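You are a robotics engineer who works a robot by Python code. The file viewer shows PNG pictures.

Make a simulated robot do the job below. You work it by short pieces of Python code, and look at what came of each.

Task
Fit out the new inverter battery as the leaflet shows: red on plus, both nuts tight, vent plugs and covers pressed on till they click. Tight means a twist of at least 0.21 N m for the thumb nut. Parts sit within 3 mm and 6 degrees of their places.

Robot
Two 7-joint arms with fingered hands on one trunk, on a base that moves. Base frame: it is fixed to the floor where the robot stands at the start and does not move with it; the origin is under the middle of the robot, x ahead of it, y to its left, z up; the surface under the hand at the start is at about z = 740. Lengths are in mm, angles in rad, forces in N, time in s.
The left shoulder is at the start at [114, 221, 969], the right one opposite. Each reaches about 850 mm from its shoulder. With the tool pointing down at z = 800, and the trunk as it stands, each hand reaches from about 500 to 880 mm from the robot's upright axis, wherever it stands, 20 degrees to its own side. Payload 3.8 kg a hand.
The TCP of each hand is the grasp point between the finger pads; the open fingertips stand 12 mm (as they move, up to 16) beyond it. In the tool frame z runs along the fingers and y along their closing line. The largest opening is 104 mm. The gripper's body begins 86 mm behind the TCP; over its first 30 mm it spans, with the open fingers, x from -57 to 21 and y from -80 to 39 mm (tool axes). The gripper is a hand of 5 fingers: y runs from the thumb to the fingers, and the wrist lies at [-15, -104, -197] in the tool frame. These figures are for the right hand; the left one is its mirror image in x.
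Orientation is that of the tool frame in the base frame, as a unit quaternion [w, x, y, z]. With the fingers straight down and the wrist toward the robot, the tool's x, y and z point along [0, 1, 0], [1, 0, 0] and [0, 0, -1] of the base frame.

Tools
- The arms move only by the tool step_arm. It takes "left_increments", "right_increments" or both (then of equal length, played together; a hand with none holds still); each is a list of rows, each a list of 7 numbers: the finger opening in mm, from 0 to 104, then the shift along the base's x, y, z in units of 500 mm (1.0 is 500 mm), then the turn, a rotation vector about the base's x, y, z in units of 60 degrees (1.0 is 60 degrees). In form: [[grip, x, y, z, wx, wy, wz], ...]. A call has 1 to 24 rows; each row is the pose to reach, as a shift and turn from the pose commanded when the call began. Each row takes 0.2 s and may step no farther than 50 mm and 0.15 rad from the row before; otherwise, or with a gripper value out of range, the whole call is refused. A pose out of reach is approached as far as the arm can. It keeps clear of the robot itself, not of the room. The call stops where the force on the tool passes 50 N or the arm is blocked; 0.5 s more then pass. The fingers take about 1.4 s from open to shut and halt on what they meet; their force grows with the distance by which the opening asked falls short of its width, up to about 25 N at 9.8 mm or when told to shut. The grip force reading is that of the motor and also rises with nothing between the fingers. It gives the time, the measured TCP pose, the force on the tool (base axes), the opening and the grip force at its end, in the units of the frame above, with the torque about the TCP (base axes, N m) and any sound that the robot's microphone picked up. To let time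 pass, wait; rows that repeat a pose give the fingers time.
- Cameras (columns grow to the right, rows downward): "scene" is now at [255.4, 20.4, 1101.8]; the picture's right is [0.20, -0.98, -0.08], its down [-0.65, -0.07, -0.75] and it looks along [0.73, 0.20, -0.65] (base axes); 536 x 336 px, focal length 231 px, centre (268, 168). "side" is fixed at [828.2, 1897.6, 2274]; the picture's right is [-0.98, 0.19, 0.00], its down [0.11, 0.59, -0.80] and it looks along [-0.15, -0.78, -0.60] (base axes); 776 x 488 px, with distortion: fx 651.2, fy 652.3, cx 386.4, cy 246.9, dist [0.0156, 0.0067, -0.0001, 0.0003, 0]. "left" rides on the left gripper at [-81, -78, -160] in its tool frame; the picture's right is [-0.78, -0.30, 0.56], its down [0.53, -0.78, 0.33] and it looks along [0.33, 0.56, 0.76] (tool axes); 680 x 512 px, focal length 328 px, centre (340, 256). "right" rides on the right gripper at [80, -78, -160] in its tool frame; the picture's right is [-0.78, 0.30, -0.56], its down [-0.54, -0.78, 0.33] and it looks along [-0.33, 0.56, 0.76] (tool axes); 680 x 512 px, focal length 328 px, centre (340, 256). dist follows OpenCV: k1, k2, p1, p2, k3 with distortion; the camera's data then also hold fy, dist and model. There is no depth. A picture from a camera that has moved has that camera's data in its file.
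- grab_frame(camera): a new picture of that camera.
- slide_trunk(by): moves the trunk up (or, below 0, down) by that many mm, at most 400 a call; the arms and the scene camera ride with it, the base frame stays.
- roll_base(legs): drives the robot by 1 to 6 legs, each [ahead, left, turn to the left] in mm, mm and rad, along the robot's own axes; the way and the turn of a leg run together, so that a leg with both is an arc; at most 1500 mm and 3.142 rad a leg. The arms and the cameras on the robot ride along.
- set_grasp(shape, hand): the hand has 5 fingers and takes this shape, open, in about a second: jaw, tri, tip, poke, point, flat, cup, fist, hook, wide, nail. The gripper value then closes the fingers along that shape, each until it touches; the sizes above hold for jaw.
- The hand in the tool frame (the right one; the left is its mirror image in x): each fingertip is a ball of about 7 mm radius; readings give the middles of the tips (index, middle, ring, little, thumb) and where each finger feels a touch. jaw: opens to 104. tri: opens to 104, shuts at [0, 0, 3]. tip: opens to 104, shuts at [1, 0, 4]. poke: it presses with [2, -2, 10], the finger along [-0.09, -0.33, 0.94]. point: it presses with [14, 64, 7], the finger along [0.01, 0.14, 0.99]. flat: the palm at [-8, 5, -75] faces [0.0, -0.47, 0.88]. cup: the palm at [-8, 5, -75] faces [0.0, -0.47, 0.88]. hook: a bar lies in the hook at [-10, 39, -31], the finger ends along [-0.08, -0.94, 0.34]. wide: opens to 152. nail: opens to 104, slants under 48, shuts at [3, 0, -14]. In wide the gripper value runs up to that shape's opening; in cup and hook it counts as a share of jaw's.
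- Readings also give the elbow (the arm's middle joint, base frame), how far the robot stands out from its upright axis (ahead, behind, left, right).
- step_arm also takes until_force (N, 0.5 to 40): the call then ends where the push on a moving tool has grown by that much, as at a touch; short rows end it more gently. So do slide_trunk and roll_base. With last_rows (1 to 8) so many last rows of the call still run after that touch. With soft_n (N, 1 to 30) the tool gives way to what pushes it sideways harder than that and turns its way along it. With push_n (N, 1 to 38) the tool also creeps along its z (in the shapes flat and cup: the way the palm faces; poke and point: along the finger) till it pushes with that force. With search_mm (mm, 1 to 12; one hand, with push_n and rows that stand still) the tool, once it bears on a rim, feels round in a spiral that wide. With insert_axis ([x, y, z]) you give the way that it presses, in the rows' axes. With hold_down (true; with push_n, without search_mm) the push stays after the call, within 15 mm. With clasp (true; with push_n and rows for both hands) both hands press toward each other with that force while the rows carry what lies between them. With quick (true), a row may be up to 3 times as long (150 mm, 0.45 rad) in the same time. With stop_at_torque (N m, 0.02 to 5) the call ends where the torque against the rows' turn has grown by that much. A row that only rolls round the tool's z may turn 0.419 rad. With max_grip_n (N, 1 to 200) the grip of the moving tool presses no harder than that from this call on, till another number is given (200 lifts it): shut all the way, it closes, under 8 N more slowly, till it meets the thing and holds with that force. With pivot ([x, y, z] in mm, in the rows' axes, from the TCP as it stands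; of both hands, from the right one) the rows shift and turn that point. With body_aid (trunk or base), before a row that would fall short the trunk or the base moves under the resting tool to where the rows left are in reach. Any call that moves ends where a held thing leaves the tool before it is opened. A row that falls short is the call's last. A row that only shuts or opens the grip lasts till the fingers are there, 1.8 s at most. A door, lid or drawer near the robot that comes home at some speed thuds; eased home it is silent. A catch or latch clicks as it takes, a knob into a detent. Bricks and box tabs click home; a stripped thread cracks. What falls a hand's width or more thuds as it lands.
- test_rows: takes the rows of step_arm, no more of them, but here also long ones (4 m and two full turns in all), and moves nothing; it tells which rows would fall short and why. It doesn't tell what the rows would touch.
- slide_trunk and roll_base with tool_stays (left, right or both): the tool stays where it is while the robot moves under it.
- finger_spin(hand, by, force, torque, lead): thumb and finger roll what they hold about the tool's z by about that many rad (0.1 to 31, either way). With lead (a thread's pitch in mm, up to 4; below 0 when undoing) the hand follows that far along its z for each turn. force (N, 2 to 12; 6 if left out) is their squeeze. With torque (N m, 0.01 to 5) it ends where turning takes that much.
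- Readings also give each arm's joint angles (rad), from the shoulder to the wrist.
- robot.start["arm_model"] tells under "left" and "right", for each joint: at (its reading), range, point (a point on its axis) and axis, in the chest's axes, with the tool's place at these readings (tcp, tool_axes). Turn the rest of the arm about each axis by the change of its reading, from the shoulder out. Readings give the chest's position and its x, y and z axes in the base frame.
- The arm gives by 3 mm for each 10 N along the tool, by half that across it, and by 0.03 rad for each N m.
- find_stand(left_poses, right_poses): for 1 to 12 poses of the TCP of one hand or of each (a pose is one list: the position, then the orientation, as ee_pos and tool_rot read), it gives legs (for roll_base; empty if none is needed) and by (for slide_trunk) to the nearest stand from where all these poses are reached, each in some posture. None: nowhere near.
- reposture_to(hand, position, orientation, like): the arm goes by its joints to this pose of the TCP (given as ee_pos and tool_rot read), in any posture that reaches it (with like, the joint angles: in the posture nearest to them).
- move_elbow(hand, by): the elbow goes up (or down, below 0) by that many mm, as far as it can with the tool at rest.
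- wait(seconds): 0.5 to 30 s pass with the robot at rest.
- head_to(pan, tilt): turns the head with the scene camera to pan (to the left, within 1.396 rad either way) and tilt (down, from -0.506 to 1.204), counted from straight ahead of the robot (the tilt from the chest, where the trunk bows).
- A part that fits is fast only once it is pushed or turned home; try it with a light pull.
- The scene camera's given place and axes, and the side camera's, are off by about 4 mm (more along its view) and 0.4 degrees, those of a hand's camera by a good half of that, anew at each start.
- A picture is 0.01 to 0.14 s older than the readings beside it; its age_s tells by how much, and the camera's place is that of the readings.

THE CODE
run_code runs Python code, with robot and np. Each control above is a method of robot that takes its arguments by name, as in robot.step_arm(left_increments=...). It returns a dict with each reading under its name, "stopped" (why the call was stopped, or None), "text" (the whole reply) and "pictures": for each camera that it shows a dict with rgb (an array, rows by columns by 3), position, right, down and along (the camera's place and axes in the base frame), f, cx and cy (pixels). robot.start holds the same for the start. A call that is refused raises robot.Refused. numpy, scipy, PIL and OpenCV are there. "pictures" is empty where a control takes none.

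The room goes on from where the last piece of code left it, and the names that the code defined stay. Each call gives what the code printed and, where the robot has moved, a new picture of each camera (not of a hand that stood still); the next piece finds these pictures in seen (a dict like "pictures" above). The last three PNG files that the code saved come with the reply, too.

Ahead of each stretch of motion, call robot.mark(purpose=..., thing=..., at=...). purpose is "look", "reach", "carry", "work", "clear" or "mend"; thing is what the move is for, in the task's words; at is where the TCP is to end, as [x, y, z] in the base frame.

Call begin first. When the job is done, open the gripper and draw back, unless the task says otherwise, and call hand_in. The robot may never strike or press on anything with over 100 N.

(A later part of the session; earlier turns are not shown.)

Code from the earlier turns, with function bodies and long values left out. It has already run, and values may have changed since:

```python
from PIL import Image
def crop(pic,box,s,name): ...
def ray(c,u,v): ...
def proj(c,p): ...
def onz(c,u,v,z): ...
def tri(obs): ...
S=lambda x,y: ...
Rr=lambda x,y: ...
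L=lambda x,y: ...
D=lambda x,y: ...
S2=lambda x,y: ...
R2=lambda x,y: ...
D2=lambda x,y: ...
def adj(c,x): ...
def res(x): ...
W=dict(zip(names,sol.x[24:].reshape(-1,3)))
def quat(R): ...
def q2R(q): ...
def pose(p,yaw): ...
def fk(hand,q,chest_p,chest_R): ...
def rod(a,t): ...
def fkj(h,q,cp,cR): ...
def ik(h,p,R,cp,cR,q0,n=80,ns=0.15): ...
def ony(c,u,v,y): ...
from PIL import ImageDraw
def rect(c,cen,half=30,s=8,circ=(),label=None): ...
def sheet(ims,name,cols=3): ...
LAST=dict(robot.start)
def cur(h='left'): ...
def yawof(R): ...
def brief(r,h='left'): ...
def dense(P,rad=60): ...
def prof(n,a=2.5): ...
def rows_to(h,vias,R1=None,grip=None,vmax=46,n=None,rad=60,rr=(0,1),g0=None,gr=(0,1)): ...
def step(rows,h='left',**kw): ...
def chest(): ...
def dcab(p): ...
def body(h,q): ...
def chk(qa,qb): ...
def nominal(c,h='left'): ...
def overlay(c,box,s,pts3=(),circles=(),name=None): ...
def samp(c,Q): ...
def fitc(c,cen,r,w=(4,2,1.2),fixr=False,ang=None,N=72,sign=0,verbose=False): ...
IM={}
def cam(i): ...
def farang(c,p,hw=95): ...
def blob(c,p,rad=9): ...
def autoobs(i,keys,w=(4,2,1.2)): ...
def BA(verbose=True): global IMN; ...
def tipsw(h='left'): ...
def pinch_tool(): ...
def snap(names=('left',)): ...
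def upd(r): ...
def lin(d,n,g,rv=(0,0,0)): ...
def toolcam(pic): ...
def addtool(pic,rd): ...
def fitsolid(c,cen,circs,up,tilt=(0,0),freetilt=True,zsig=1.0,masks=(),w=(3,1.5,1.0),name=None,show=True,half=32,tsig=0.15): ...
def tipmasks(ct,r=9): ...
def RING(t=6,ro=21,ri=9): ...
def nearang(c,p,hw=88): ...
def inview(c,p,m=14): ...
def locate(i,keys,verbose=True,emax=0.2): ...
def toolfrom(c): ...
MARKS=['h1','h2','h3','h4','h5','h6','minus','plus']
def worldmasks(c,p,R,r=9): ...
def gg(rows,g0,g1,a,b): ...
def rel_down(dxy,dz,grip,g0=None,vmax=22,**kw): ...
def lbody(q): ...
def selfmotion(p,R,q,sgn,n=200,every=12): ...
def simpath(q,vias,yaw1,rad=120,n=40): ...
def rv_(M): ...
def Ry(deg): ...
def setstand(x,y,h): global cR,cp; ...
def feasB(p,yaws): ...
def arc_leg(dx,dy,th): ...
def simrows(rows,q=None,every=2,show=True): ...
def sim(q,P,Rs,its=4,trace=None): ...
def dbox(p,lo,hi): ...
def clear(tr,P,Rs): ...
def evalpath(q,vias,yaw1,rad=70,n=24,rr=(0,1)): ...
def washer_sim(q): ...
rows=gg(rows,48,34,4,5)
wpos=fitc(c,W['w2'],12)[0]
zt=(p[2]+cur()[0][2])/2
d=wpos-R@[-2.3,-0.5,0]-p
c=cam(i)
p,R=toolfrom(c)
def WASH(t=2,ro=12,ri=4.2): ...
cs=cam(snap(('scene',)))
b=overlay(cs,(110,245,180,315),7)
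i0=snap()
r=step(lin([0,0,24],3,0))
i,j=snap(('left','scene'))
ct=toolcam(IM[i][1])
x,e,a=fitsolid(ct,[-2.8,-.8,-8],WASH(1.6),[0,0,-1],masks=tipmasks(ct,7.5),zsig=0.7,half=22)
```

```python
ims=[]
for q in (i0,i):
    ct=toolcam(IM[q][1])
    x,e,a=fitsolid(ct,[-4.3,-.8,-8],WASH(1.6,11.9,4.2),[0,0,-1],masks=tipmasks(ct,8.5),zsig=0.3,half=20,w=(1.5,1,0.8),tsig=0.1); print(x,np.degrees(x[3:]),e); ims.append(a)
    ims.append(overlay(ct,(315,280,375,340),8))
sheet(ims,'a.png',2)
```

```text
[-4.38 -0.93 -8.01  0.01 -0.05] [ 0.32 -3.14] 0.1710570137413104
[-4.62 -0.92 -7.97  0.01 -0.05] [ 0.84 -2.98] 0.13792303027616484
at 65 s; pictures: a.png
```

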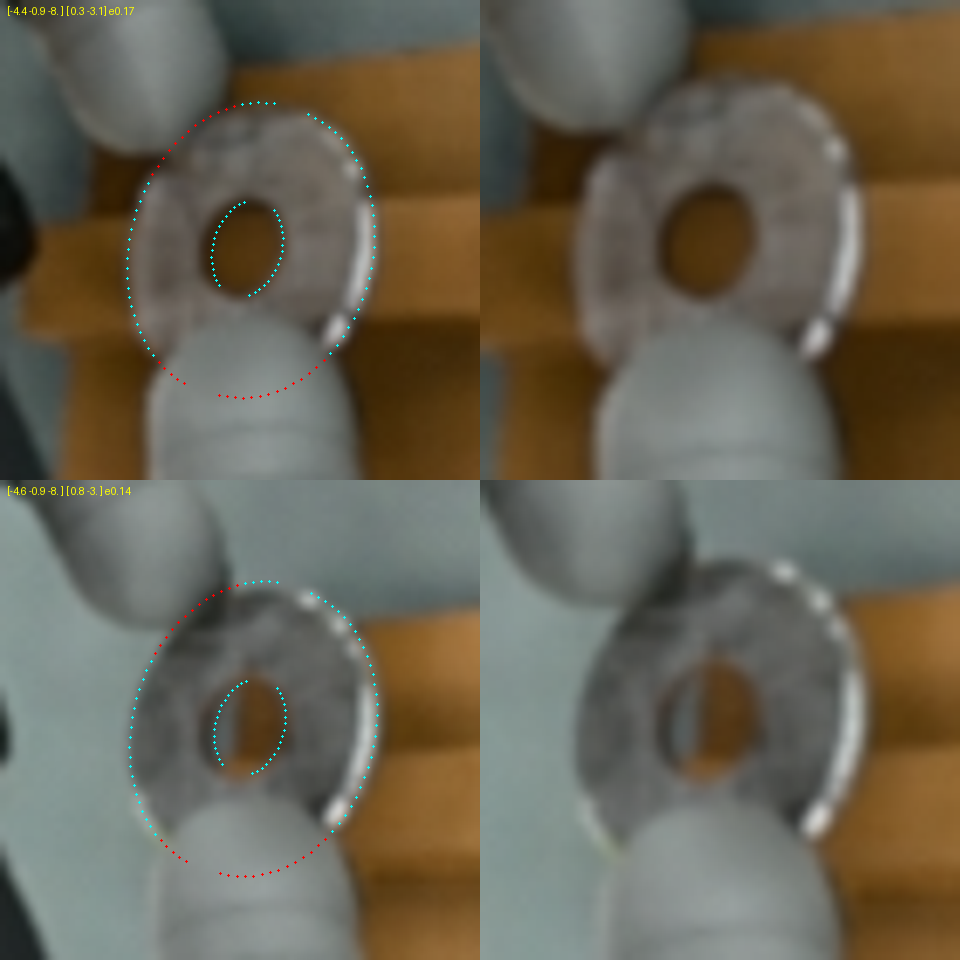

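```python
off=np.array([-4.5,-0.9,0]); tg=W['pbase']-Ry(-45)@off
p=cur()[0]
rows=rows_to('left',[p+[0,0,70],[560,140,1000],[600,0,1030],[tg[0],tg[1],1030],[tg[0],tg[1],985]],Ry(-45),grip=0,rad=50,rr=(0.1,0.85))
print(simrows(rows,show=False),robot.test_rows(left_increments=rows)['text'][:100])
r=step(rows); print(r['left_joint angles'],r['left_elbow'])
i,j=snap(('left','scene'))
cl=locate(i,['h5','h6']); cs=locate(j,MARKS); p,R=toolfrom(cl); print('tcp',p)
x1,e1,a=fitsolid(cl,p+R@[-4.6,-.9,-8],WASH(1.6,11.9,4.2),[0,0,1],masks=worldmasks(cl,p,R,8.5),zsig=0.3,half=20,w=(1.5,1,0.8),tsig=0.1); print(x1,np.degrees(x1[3:]),R.T@(x1[:3]-p))
pb=W['pbase']
cc=[(pb+[0,0,37.7],4),(pb+[0,0,14],8.5)]
u=proj(cs,pb+[0,0,35]).astype(int)
sheet([a,overlay(cl,(315,280,405,350),7,[],cc),overlay(cs,(u[0]-22,u[1]-22,u[0]+22,u[1]+22),12,[],cc+[(x1[:3],12,(255,0,255))])],'a.png',3)
```

```text
(array([-0.7 ,  2.14,  1.63,  1.9 ,  1.62, -1.39,  0.61]), np.float64(0.23999951915779513)) every row is in reach
left fingertips at the last pose, as now bent (base frame): [[633.0, -274.0, 9
t=68.7 stop=None p=[ 626.2 -259.3  983.8] yaw=-45.2 tilt=[-0.26  0.02] F=[0.0, 0.3, 0.0] T=[0.01, 0.0, -0.03] open=16.0 gf=5.3
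    {'left_touch': [[0.3, 9.8, -8.0], None, None, None, [-0.3, -11.5, -6.3]], "left joints allow a turn about the tool's z of": [1.92, -1.396]}
[-0.71, 2.124, 1.632, 1.906, 1.611, -1.386, 0.609] [494.9, 124.4, 1053.8]
left17 ['h5', 'h6'] rms px 0.07 corr [-0.68  1.29 -1.04] [-0.04 -0.02 -0.02]
scene17 ['h1', 'h2', 'h3', 'h4', 'h5', 'h6', 'minus'] rms px 0.04 corr [ 0.22  0.21 -0.25] [-0.02  0.03 -0.01]
tcp [ 625.77 -258.09  983.75]
[ 621.63 -260.4   991.71   -0.06    0.03] [-3.4   1.64] [-4.6  -1.23 -7.95]
at 69 s; pictures: scene, left, side, a.png
```

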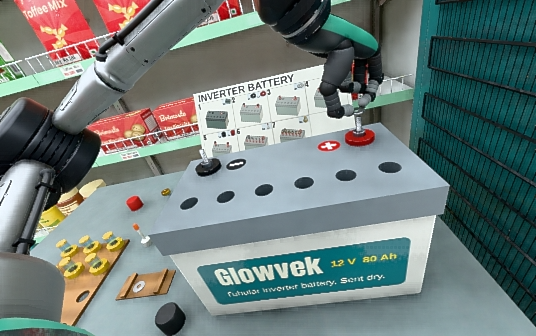

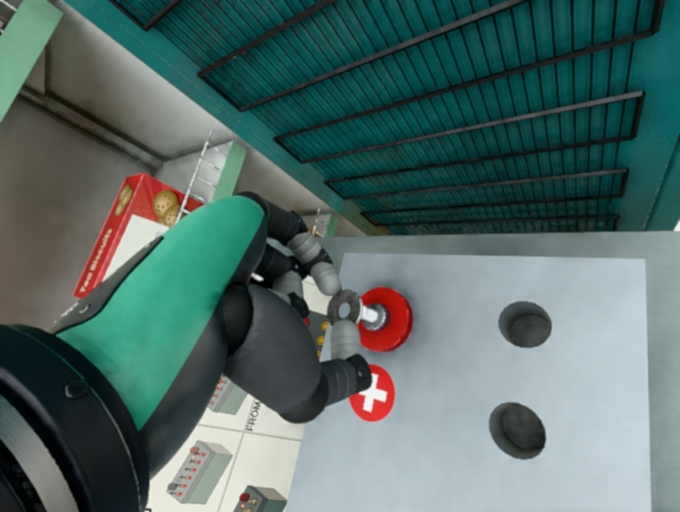

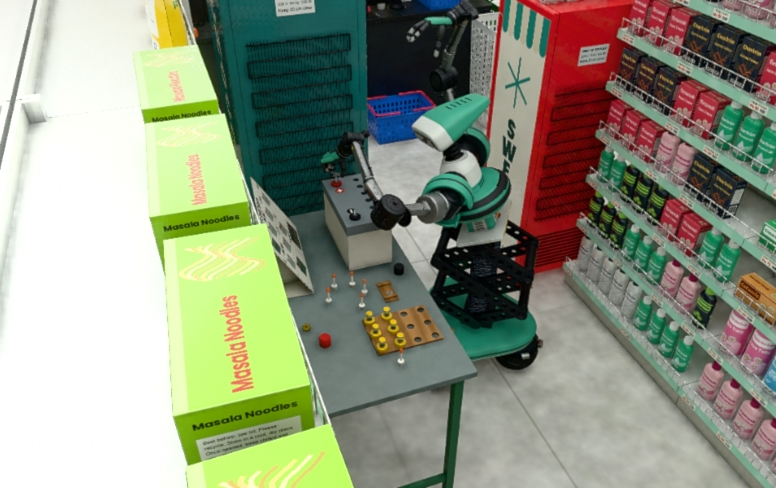

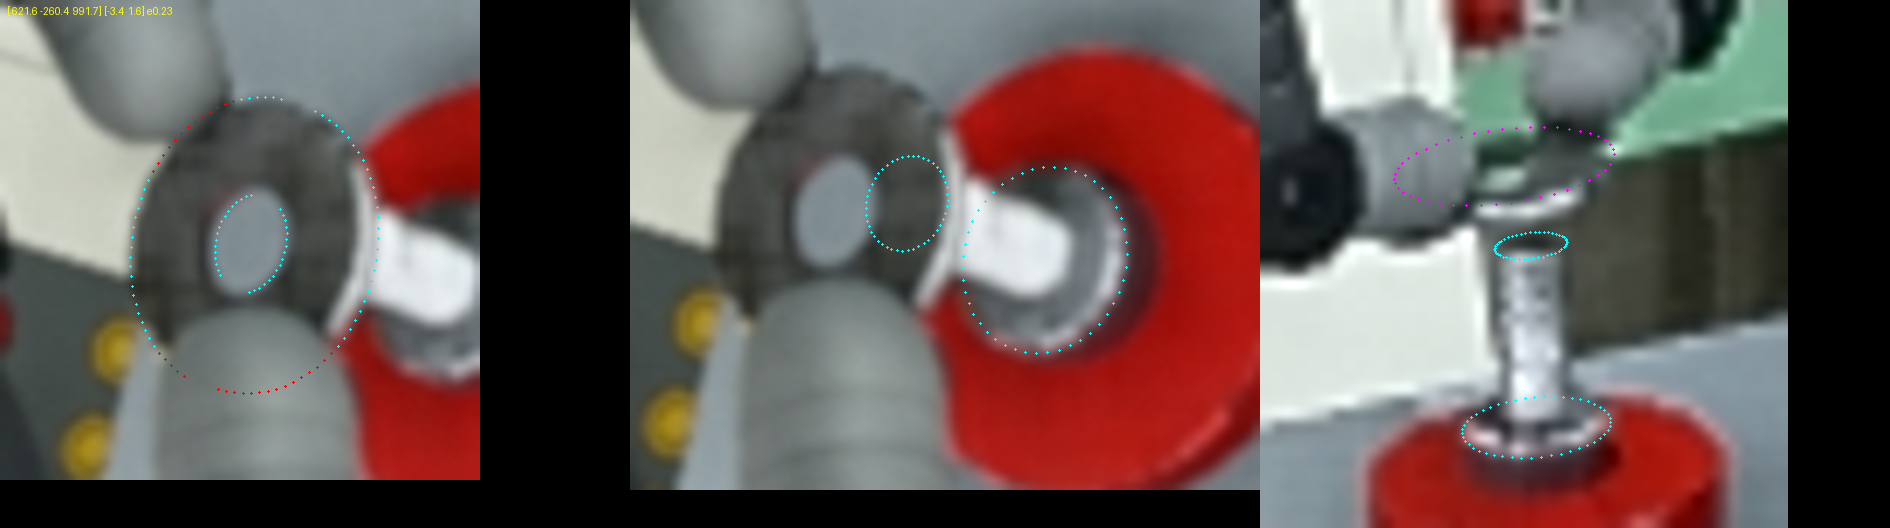

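```python
def meas_washer(post,marks,off=(-4.6,-1.0,-8),show=True):
    i,j=snap(('left','scene'))
    cl=locate(i,marks,verbose=False); cs=locate(j,MARKS,verbose=False); p,R=toolfrom(cl)
    x1,e1,a=fitsolid(cl,p+R@off,WASH(1.6,11.9,4.3),[0,0,1],masks=worldmasks(cl,p,R,8.5),zsig=0.05,half=20,w=(1.2,0.8,0.6),tsig=0.05,tilt=(0,0))
    pb=W[post]; cc=[(pb+[0,0,37.7],4),(pb+[0,0,14],8.5)]; u=proj(cs,pb+[0,0,32]).astype(int)
    sheet([a,overlay(cl,(315,280,385,348),7,[],cc),overlay(cs,(u[0]-20,u[1]-20,u[0]+20,u[1]+20),12,[],cc+[(x1[:3],12,(255,0,255))])],'a.png',3)
    d=(pb-x1[:3])[:2]; print('tcp',p,'washer',x1[:3],'tilt',np.degrees(x1[3:]),'tool',R.T@(x1[:3]-p),'d',d); return d,p
r=step(lin([0.4,-1.5,-6.3],2,0))
d,p=meas_washer('pbase',['h5','h6'])
```

```text
t=69.4 stop=None p=[ 626.3 -260.2  978.2] yaw=-45.2 tilt=[-0.26  0.02] F=[-0.5, -0.7, -0.5] T=[0.02, 0.04, 0.04] open=16.0 gf=5.1
    {'left_touch': [[0.1, 10.5, -7.7], None, None, None, [0.5, -12.0, -6.7]], "left joints allow a turn about the tool's z of": [1.92, -1.396]}
tcp [ 625.89 -260.37  978.51] washer [ 621.89 -262.72  986.51] tilt [-1.78  1.14] tool [-4.51 -1.11 -8.  ] d [ 0.46 -0.59]
at 69 s; pictures: scene, left, side, a.png
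```

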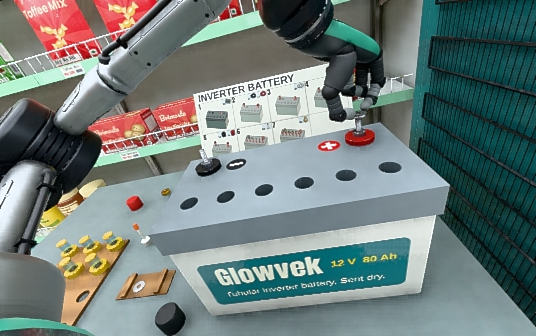

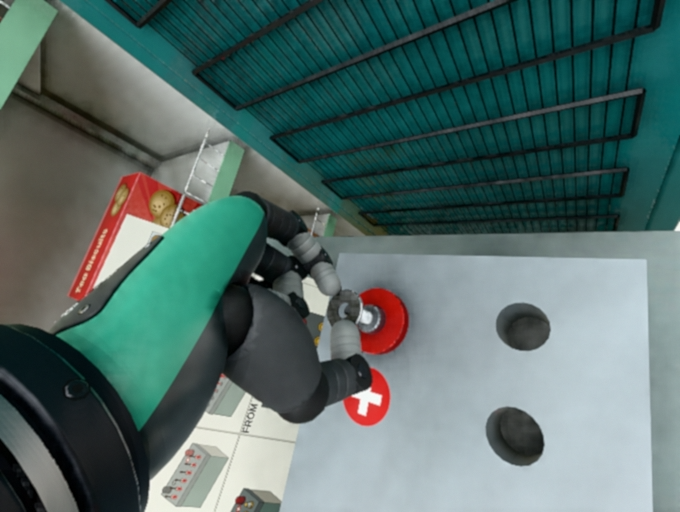

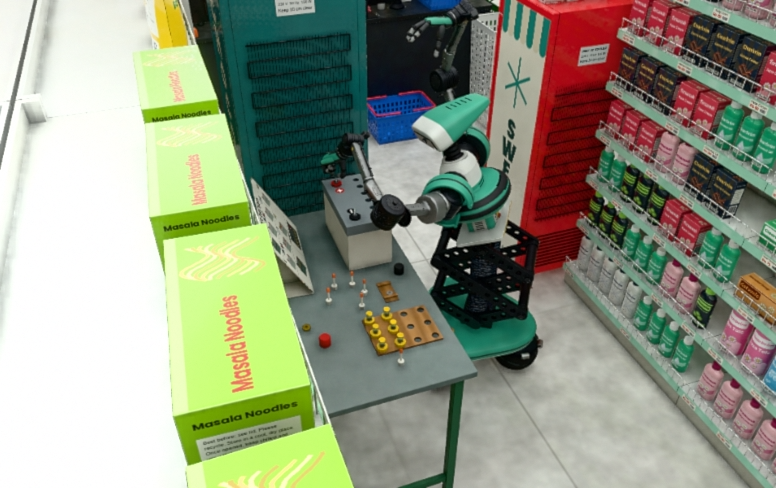

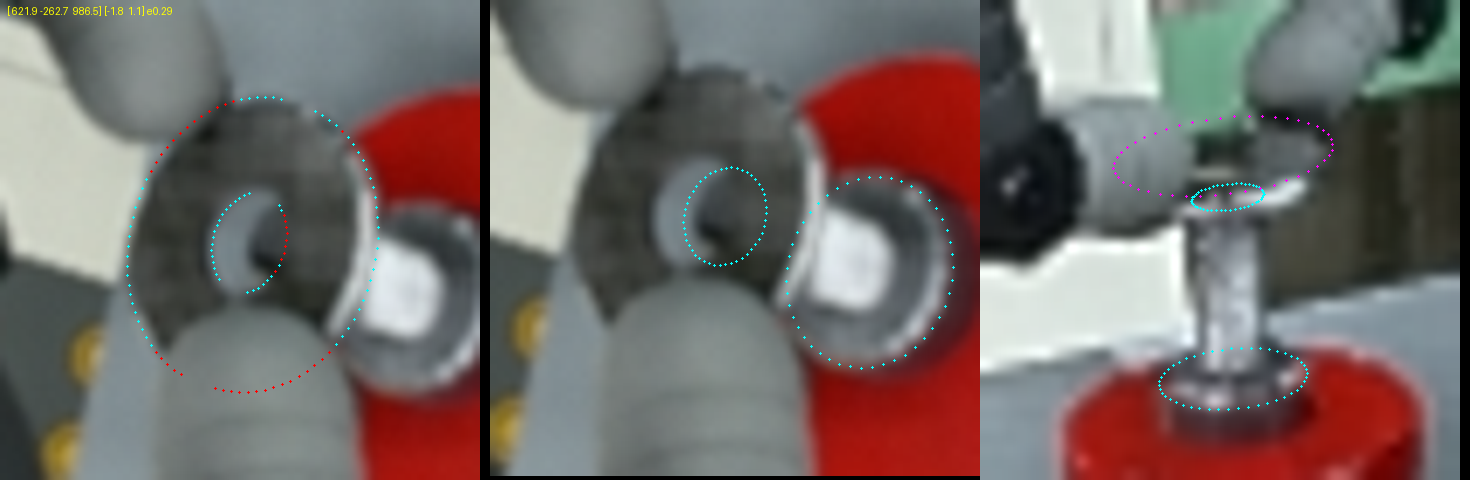

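```python
rows=[[0,0.45/500,-0.55/500,-z/500,0,0,0] for z in (1.5,3,4.5,6,8,11,15,19,23,26,28,29.5)]
r=step(rows,until_force=2)
d,p=meas_washer('pbase',['h5','h6'])
```

```text
t=70.7 stop=stopped in row 4 (left hand): the force on the tool changed by as much as was asked; the commanded pose now lies on the row's line, as far along as the tool got p=[ 625.  -261.5  976.1] yaw=-45.2 tilt=[-0.26  0.02] F=[-0.8, -0.8, 0.7] T=[-0.02, 0.0, 0.01] open=16.0 gf=5.3
    {'left_touch': [[-0.2, 9.7, -8.3], None, None, None, [-0.9, -12.0, -7.5]], "left joints allow a turn about the tool's z of": [1.92, -1.396], 'stopped in row 4 (left hand)': "the force on the tool changed by as much as was asked; the commanded pose now lies on the row's line, as far along as the tool got"}
tcp [ 625.97 -261.95  976.39] washer [ 622.07 -264.24  984.4 ] tilt [-3.53  4.1 ] tool [-4.41 -1.09 -8.  ] d [0.28 0.92]
at 71 s; pictures: scene, side, a.png
```

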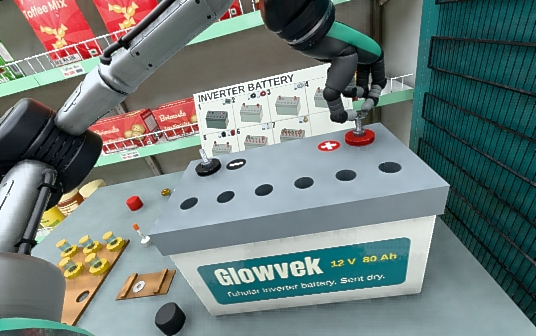

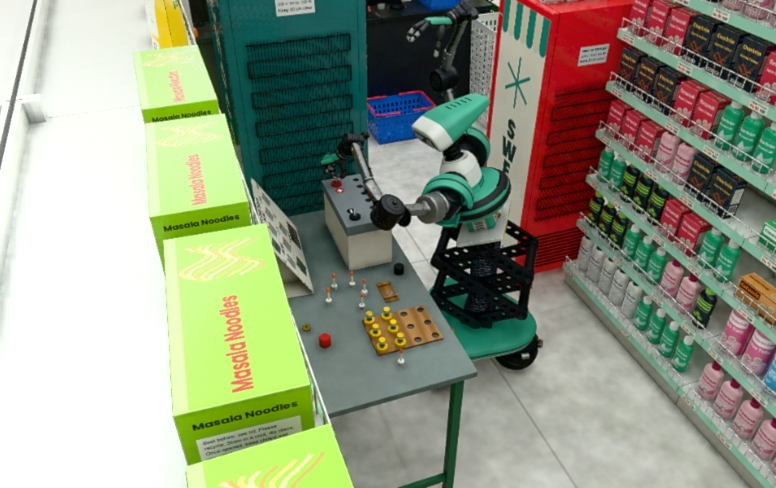

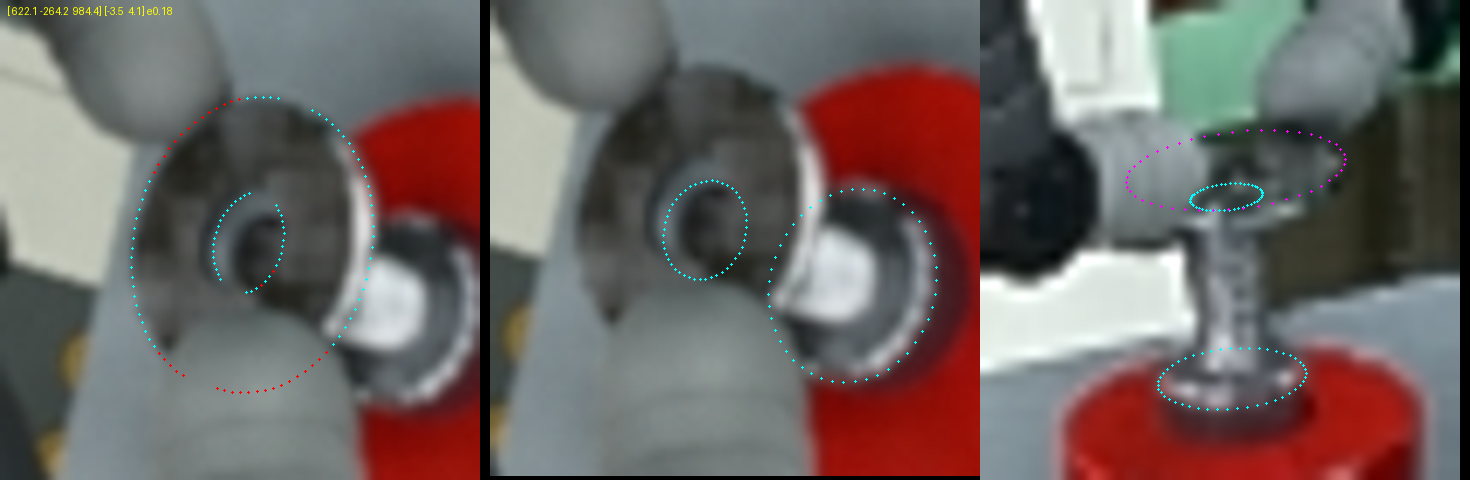

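```python
r=step(lin([0.25,0.85,0],1,0))
d,p=meas_washer('pbase',['h5','h6'])
```

```text
t=70.9 stop=None p=[ 625.  -261.4  976.2] yaw=-45.2 tilt=[-0.26  0.02] F=[-0.2, 0.4, -0.5] T=[-0.01, 0.01, 0.01] open=16.0 gf=5.3
    {'left_touch': [[0.8, 10.0, -8.0], None, None, None, [-0.7, -11.7, -6.9]], "left joints allow a turn about the tool's z of": [1.92, -1.396]}
tcp [ 625.95 -261.8   976.54] washer [ 621.94 -264.05  984.56] tilt [-5.62  3.31] tool [-4.46 -1.2  -8.  ] d [0.41 0.73]
at 71 s; pictures: scene, side, a.png
```

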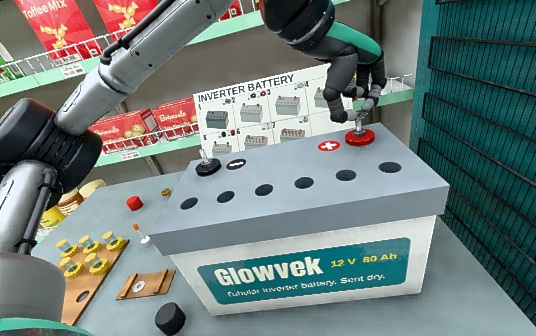

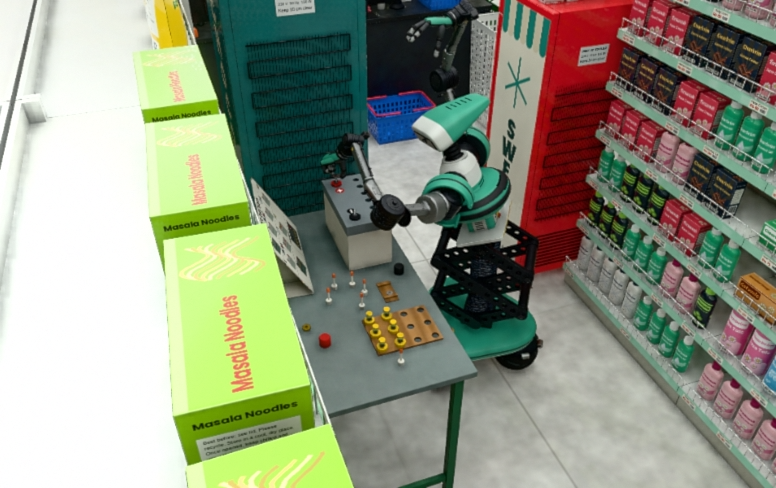

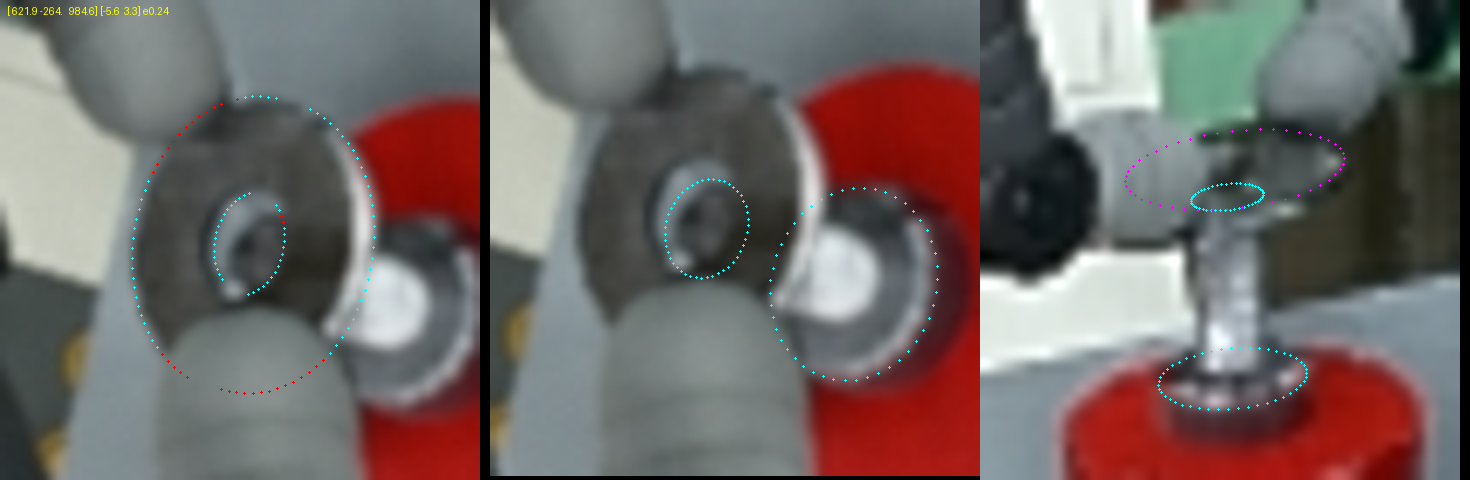

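```python
r=upd(robot.wait(seconds=0.7)); brief(r)
d,p=meas_washer('pbase',['h5','h6'])
```

```text
t=71.6 stop=None p=[ 625.  -261.4  976.2] yaw=-45.2 tilt=[-0.26  0.02] F=[-1.0, -0.2, -0.1] T=[-0.02, 0.01, -0.02] open=16.0 gf=4.9
    {'left_mean force': [-0.3, 0.04, -0.32], 'left_touch': [[0.1, 9.6, -7.8], None, None, None, [-0.5, -11.6, -7.2]], 'right_mean force': [0.01, 0.24, -0.23]}
tcp [ 625.98 -261.73  976.58] washer [ 622.   -263.98  984.6 ] tilt [-4.87  3.38] tool [-4.44 -1.18 -8.  ] d [0.35 0.67]
at 72 s; pictures: scene, side, a.png
```

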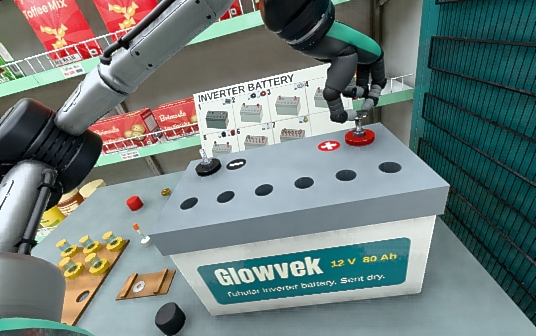

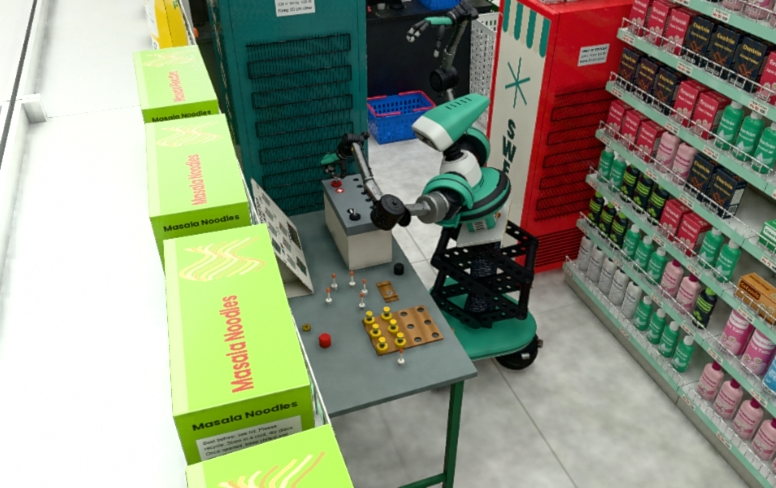

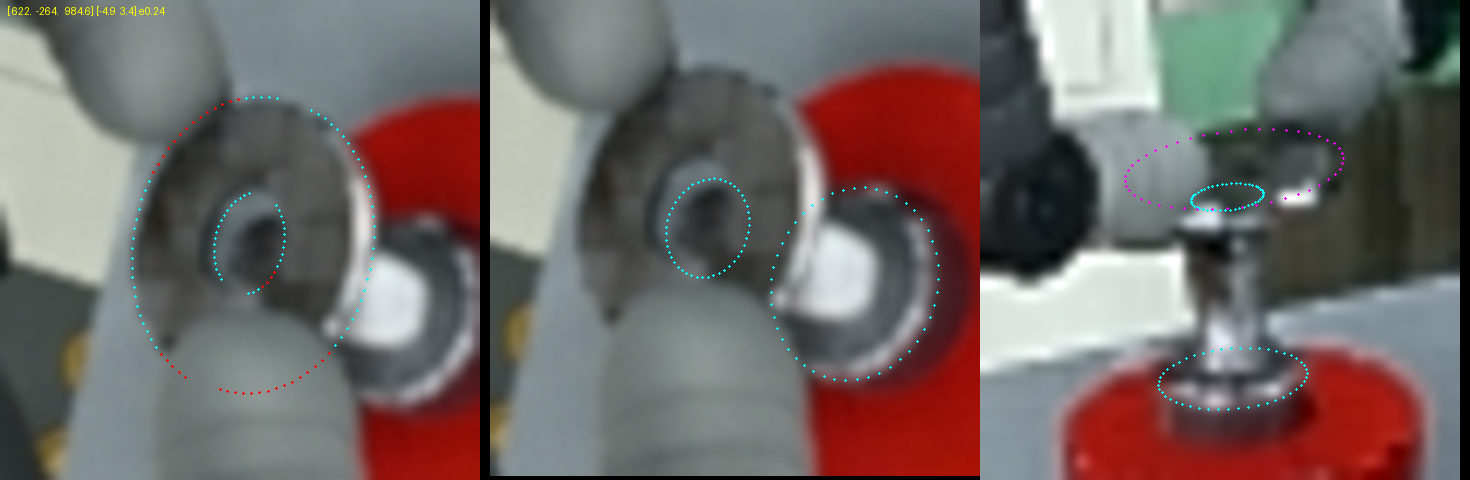

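```python
rows=[[0,0.2/500,0,-z/500,0,0,0] for z in (1,2,3,4,5.5,7,9,12,15,18,21,24,26,27.5)]
r=step(rows,until_force=3)
d,p=meas_washer('pbase',['h5','h6'])
```

```text
t=73.1 stop=stopped in row 5 (left hand): the force on the tool changed by as much as was asked; the commanded pose now lies on the row's line, as far along as the tool got p=[ 626.6 -262.6  975.5] yaw=-45.2 tilt=[-0.26  0.02] F=[-1.0, 0.4, 0.0] T=[-0.01, -0.01, 0.02] open=15.9 gf=5.6
    {'left_touch': [[-0.1, 10.2, -7.7], None, None, None, [-2.2, -12.1, -6.9]], "left joints allow a turn about the tool's z of": [1.92, -1.396], 'stopped in row 5 (left hand)': "the force on the tool changed by as much as was asked; the commanded pose now lies on the row's line, as far along as the tool got"}
tcp [ 625.92 -261.43  974.94] washer [ 622.14 -263.5   982.94] tilt [-1.43  4.59] tool [-4.16 -1.16 -8.  ] d [0.21 0.19]
at 73 s; pictures: scene, side, a.png
```

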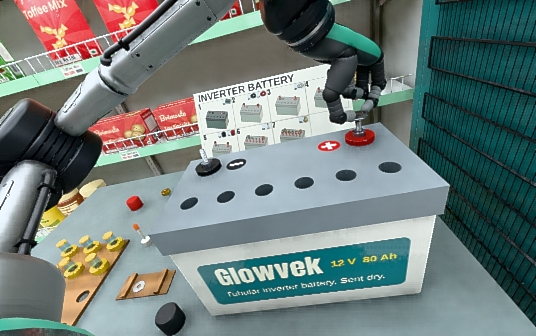

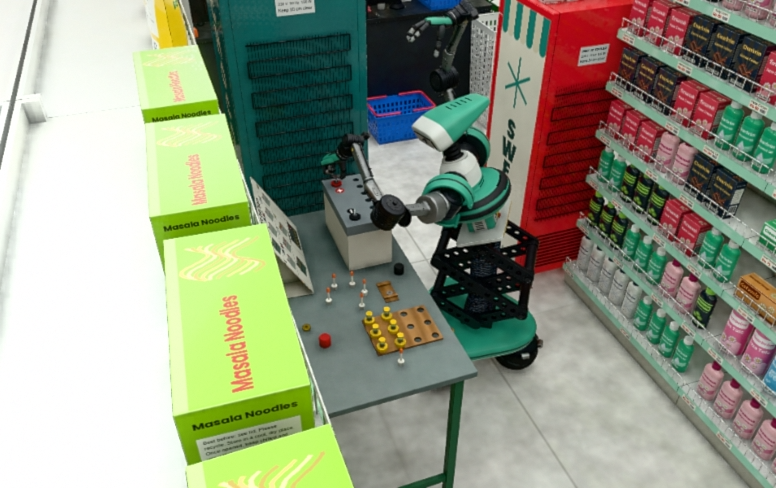

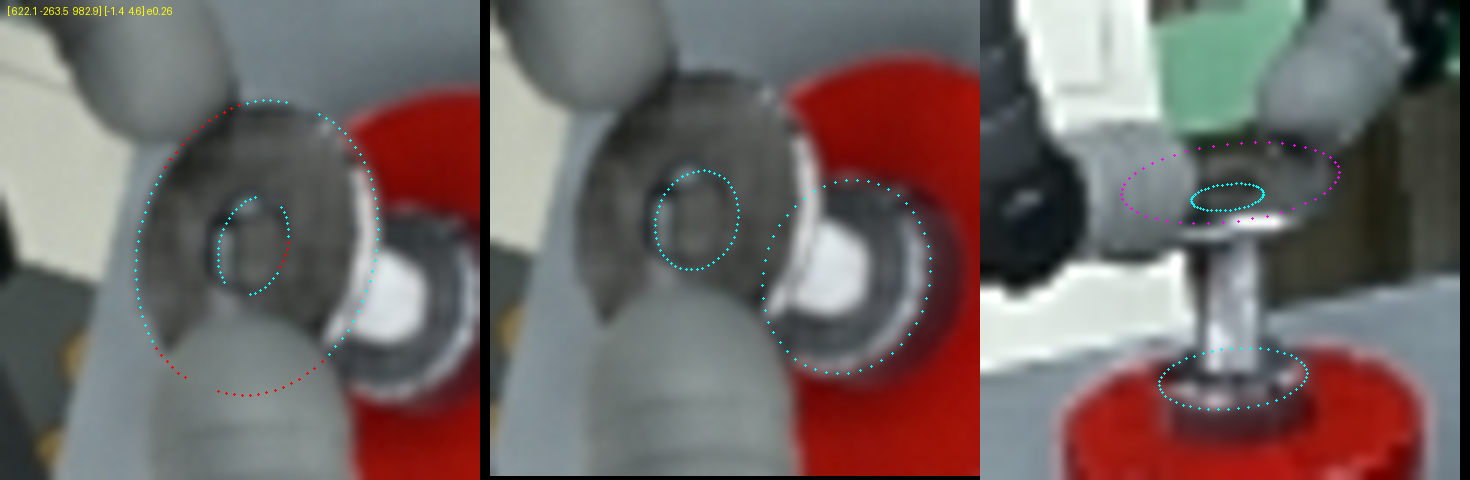

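```python
def avgpic(n='left',k=6):
    ps=[robot.grab_frame(camera=n)['pictures'][n] for _ in range(k)]
    c=dict(ps[-1]); c['rgb']=np.clip(np.mean([q['rgb'].astype(float) for q in ps],0),0,255).round().astype(np.uint8); return c
ca=avgpic(); cb=avgpic('scene',4)
def enh(c,box,s,lo=None,hi=None):
    a=c['rgb'][box[1]:box[3],box[0]:box[2]].astype(float); lo=np.percentile(a,1) if lo is None else lo; hi=np.percentile(a,90) if hi is None else hi
    a=np.clip((a-lo)/(hi-lo),0,1)*255; return Image.fromarray(a.astype(np.uint8)).resize((int((box[2]-box[0])*s),int((box[3]-box[1])*s)),Image.BICUBIC)
sheet([enh(ca,(322,286,382,340),14,40,170),enh(cb,(338,100,378,140),18,0,255)],'a.png')
print(LAST['time_s'])
```

```text
73.1
at 73 s; pictures: a.png
```

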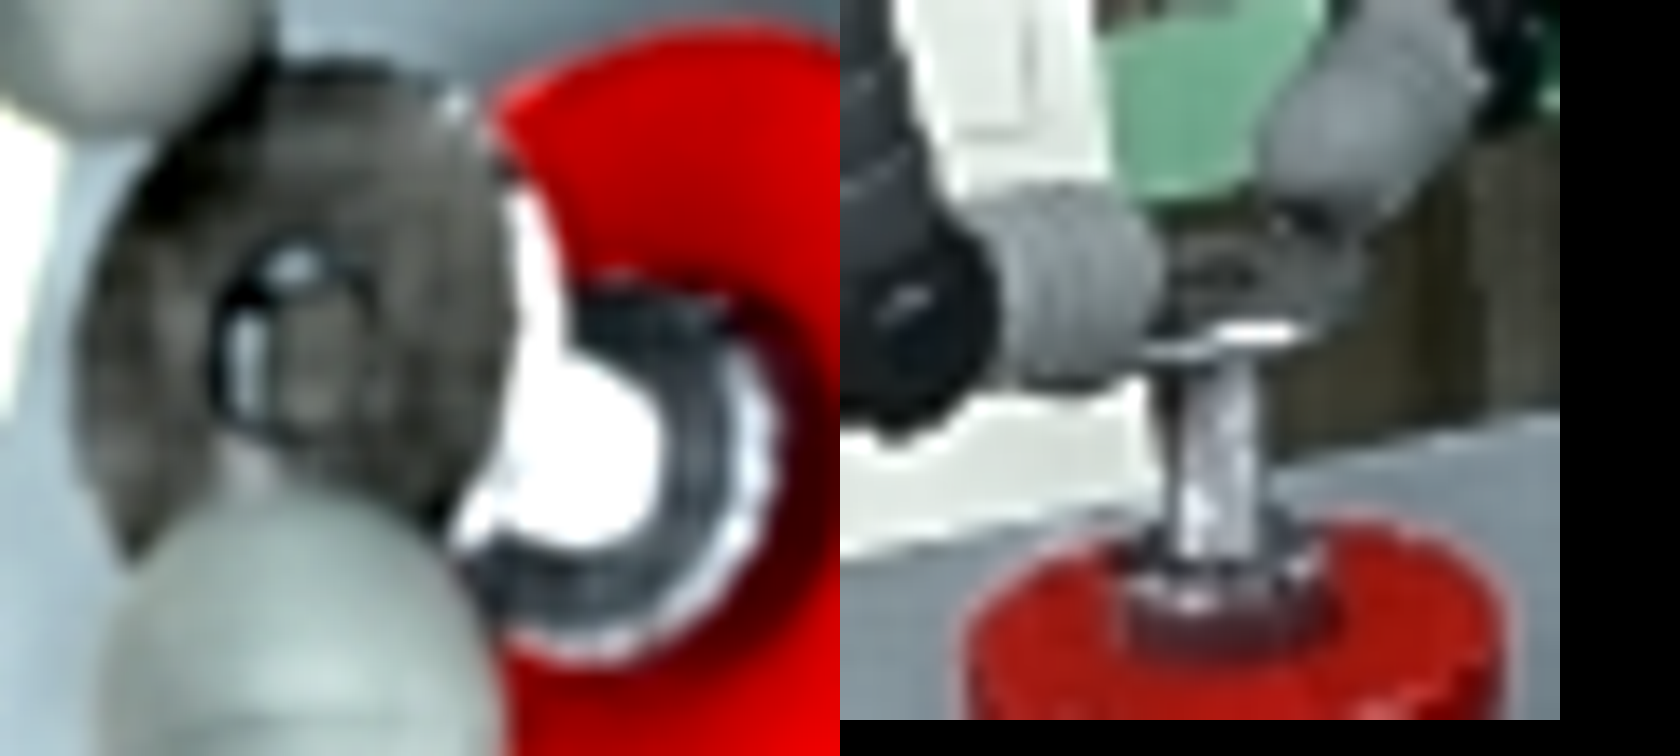

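```python
ims=[]
for q,k in (('left6','nbase'),('left11','pbase'),('left10','pbase'),('scene5','nbase'),('right1','nbase'),('right0','nbase')):
    c=cam(q); u=proj(c,W[k]+[0,0,28]).astype(int); h=22 if q[0]=='l' else 16
    im=overlay(c,(u[0]-h,u[1]-h,u[0]+h,u[1]+h),480/(2*h),[],[(W[k]+[0,0,38],3),(W[k]+[0,0,14],4,(255,0,255))]); ImageDraw.Draw(im).text((5,5),q,fill=(255,255,0)); ims.append(im)
sheet(ims,'a.png',3)
```

```text
at 73 s; pictures: a.png
```

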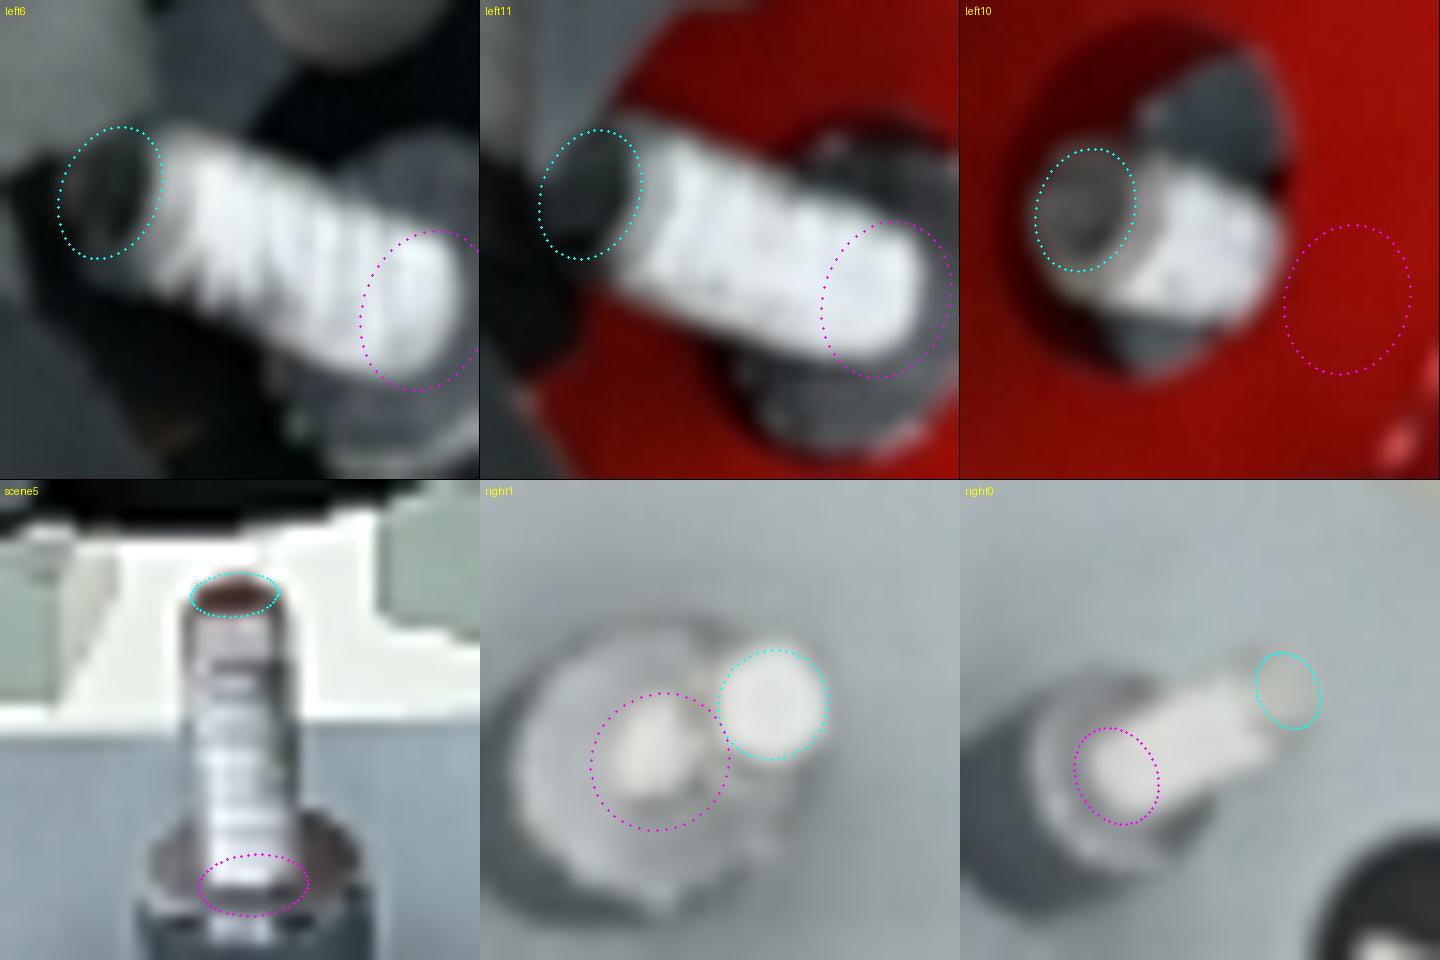

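```python
r=step(lin([0,0,0],5,0),push_n=2)
d,p=meas_washer('pbase',['h5','h6'])
ca=avgpic(k=3); sheet([enh(ca,(322,286,382,340),14,40,170)],'b.png')
```

```text
t=74.3 stop=None p=[ 627.4 -260.7  971.3] yaw=-45.2 tilt=[-0.26  0.02] F=[-1.0, 1.9, 0.9] T=[-0.01, -0.03, -0.02] open=15.9 gf=5.2
    {'left_mean force': [-0.76, 0.83, 0.07], 'left_touch': [[-0.4, 10.6, -6.9], None, None, None, [0.6, -11.2, -6.9]], 'right_mean force': [0.07, 0.04, 0.23], "left joints allow a turn about the tool's z of": [1.92, -1.396]}
tcp [ 625.91 -261.03  972.02] washer [ 621.71 -263.51  980.03] tilt [-4.9  4.1] tool [-4.74 -1.16 -8.  ] d [0.64 0.2 ]
at 74 s; pictures: scene, left, side, a.png, b.png
```

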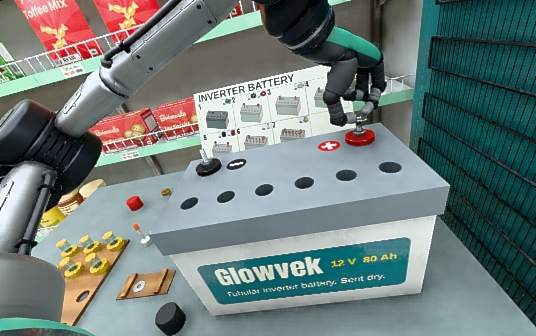

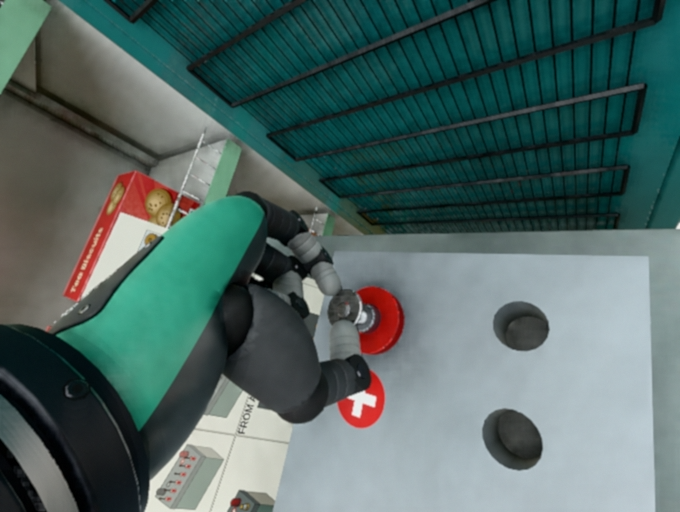

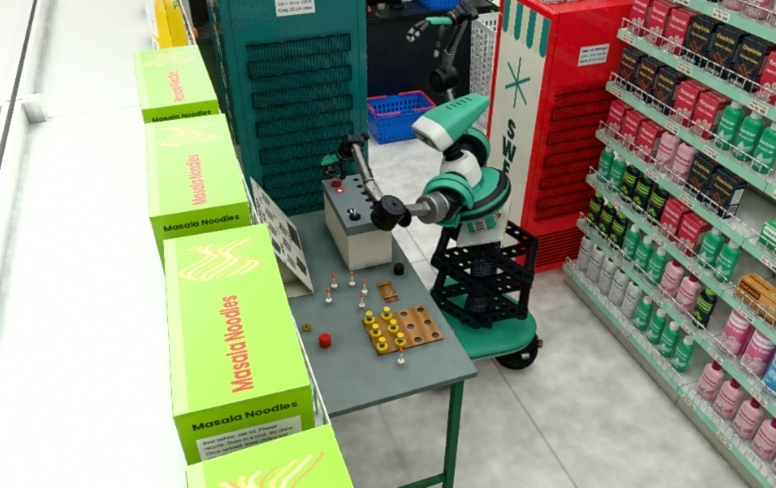

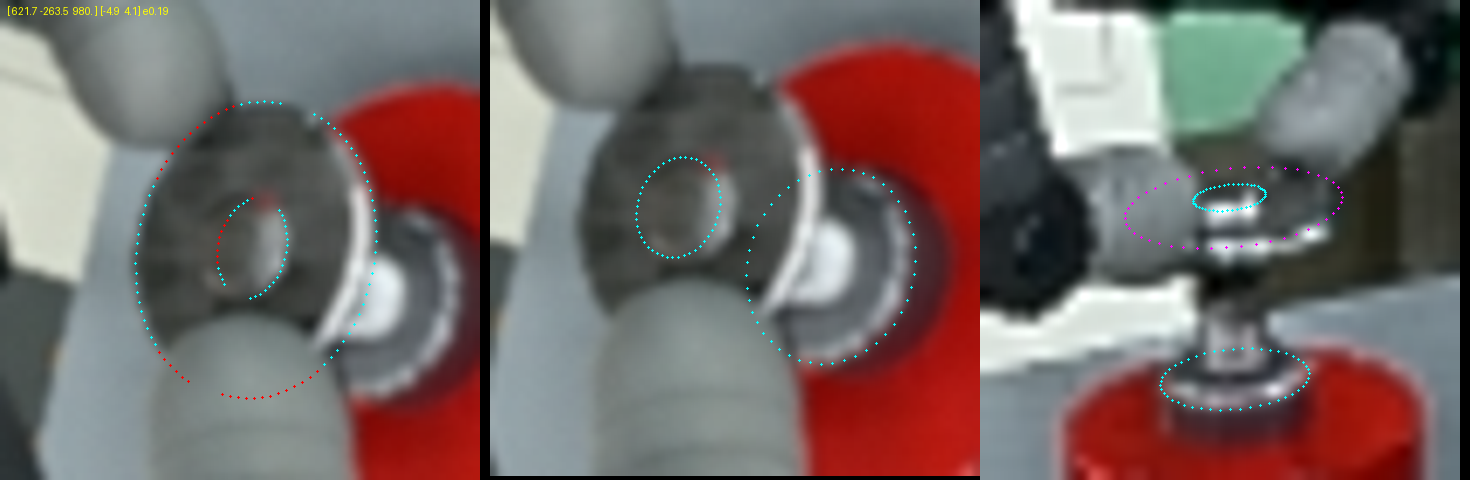

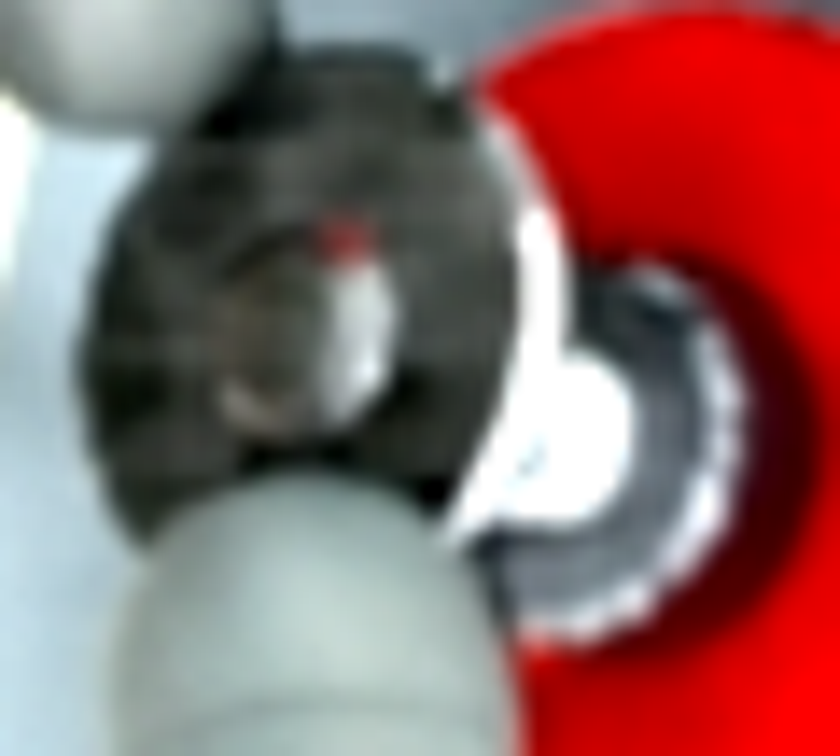

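```python
rows=[[0,-0.3/500,0.35/500,-z/500,0,0,0] for z in (1.5,3.5,6,9,12,15,17.5,19.5,21)]
r=step(rows,until_force=4)
d,p=meas_washer('pbase',['h5','h6'])
```

```text
t=76.7 stop=stopped in row 9 (left hand): the force on the tool changed by as much as was asked; the commanded pose now lies on the row's line, as far along as the tool got p=[ 624.2 -263.   954. ] yaw=-45.1 tilt=[-0.34 -0.39] F=[0.2, 0.0, 1.4] T=[-0.03, -0.02, -0.03] open=16.3 gf=5.6
    {'left_touch': [[-0.4, 11.4, -8.1], None, None, None, [1.0, -11.3, -8.6]], "left joints allow a turn about the tool's z of": [1.92, -1.396], 'stopped in row 9 (left hand)': "the force on the tool changed by as much as was asked; the commanded pose now lies on the row's line, as far along as the tool got"}
tcp [ 624.81 -260.89  954.5 ] washer [ 621.52 -263.92  962.51] tilt [2.99 2.21] tool [-4.49 -0.12 -8.  ] d [0.83 0.61]
at 77 s; pictures: scene, left, side, a.png
```

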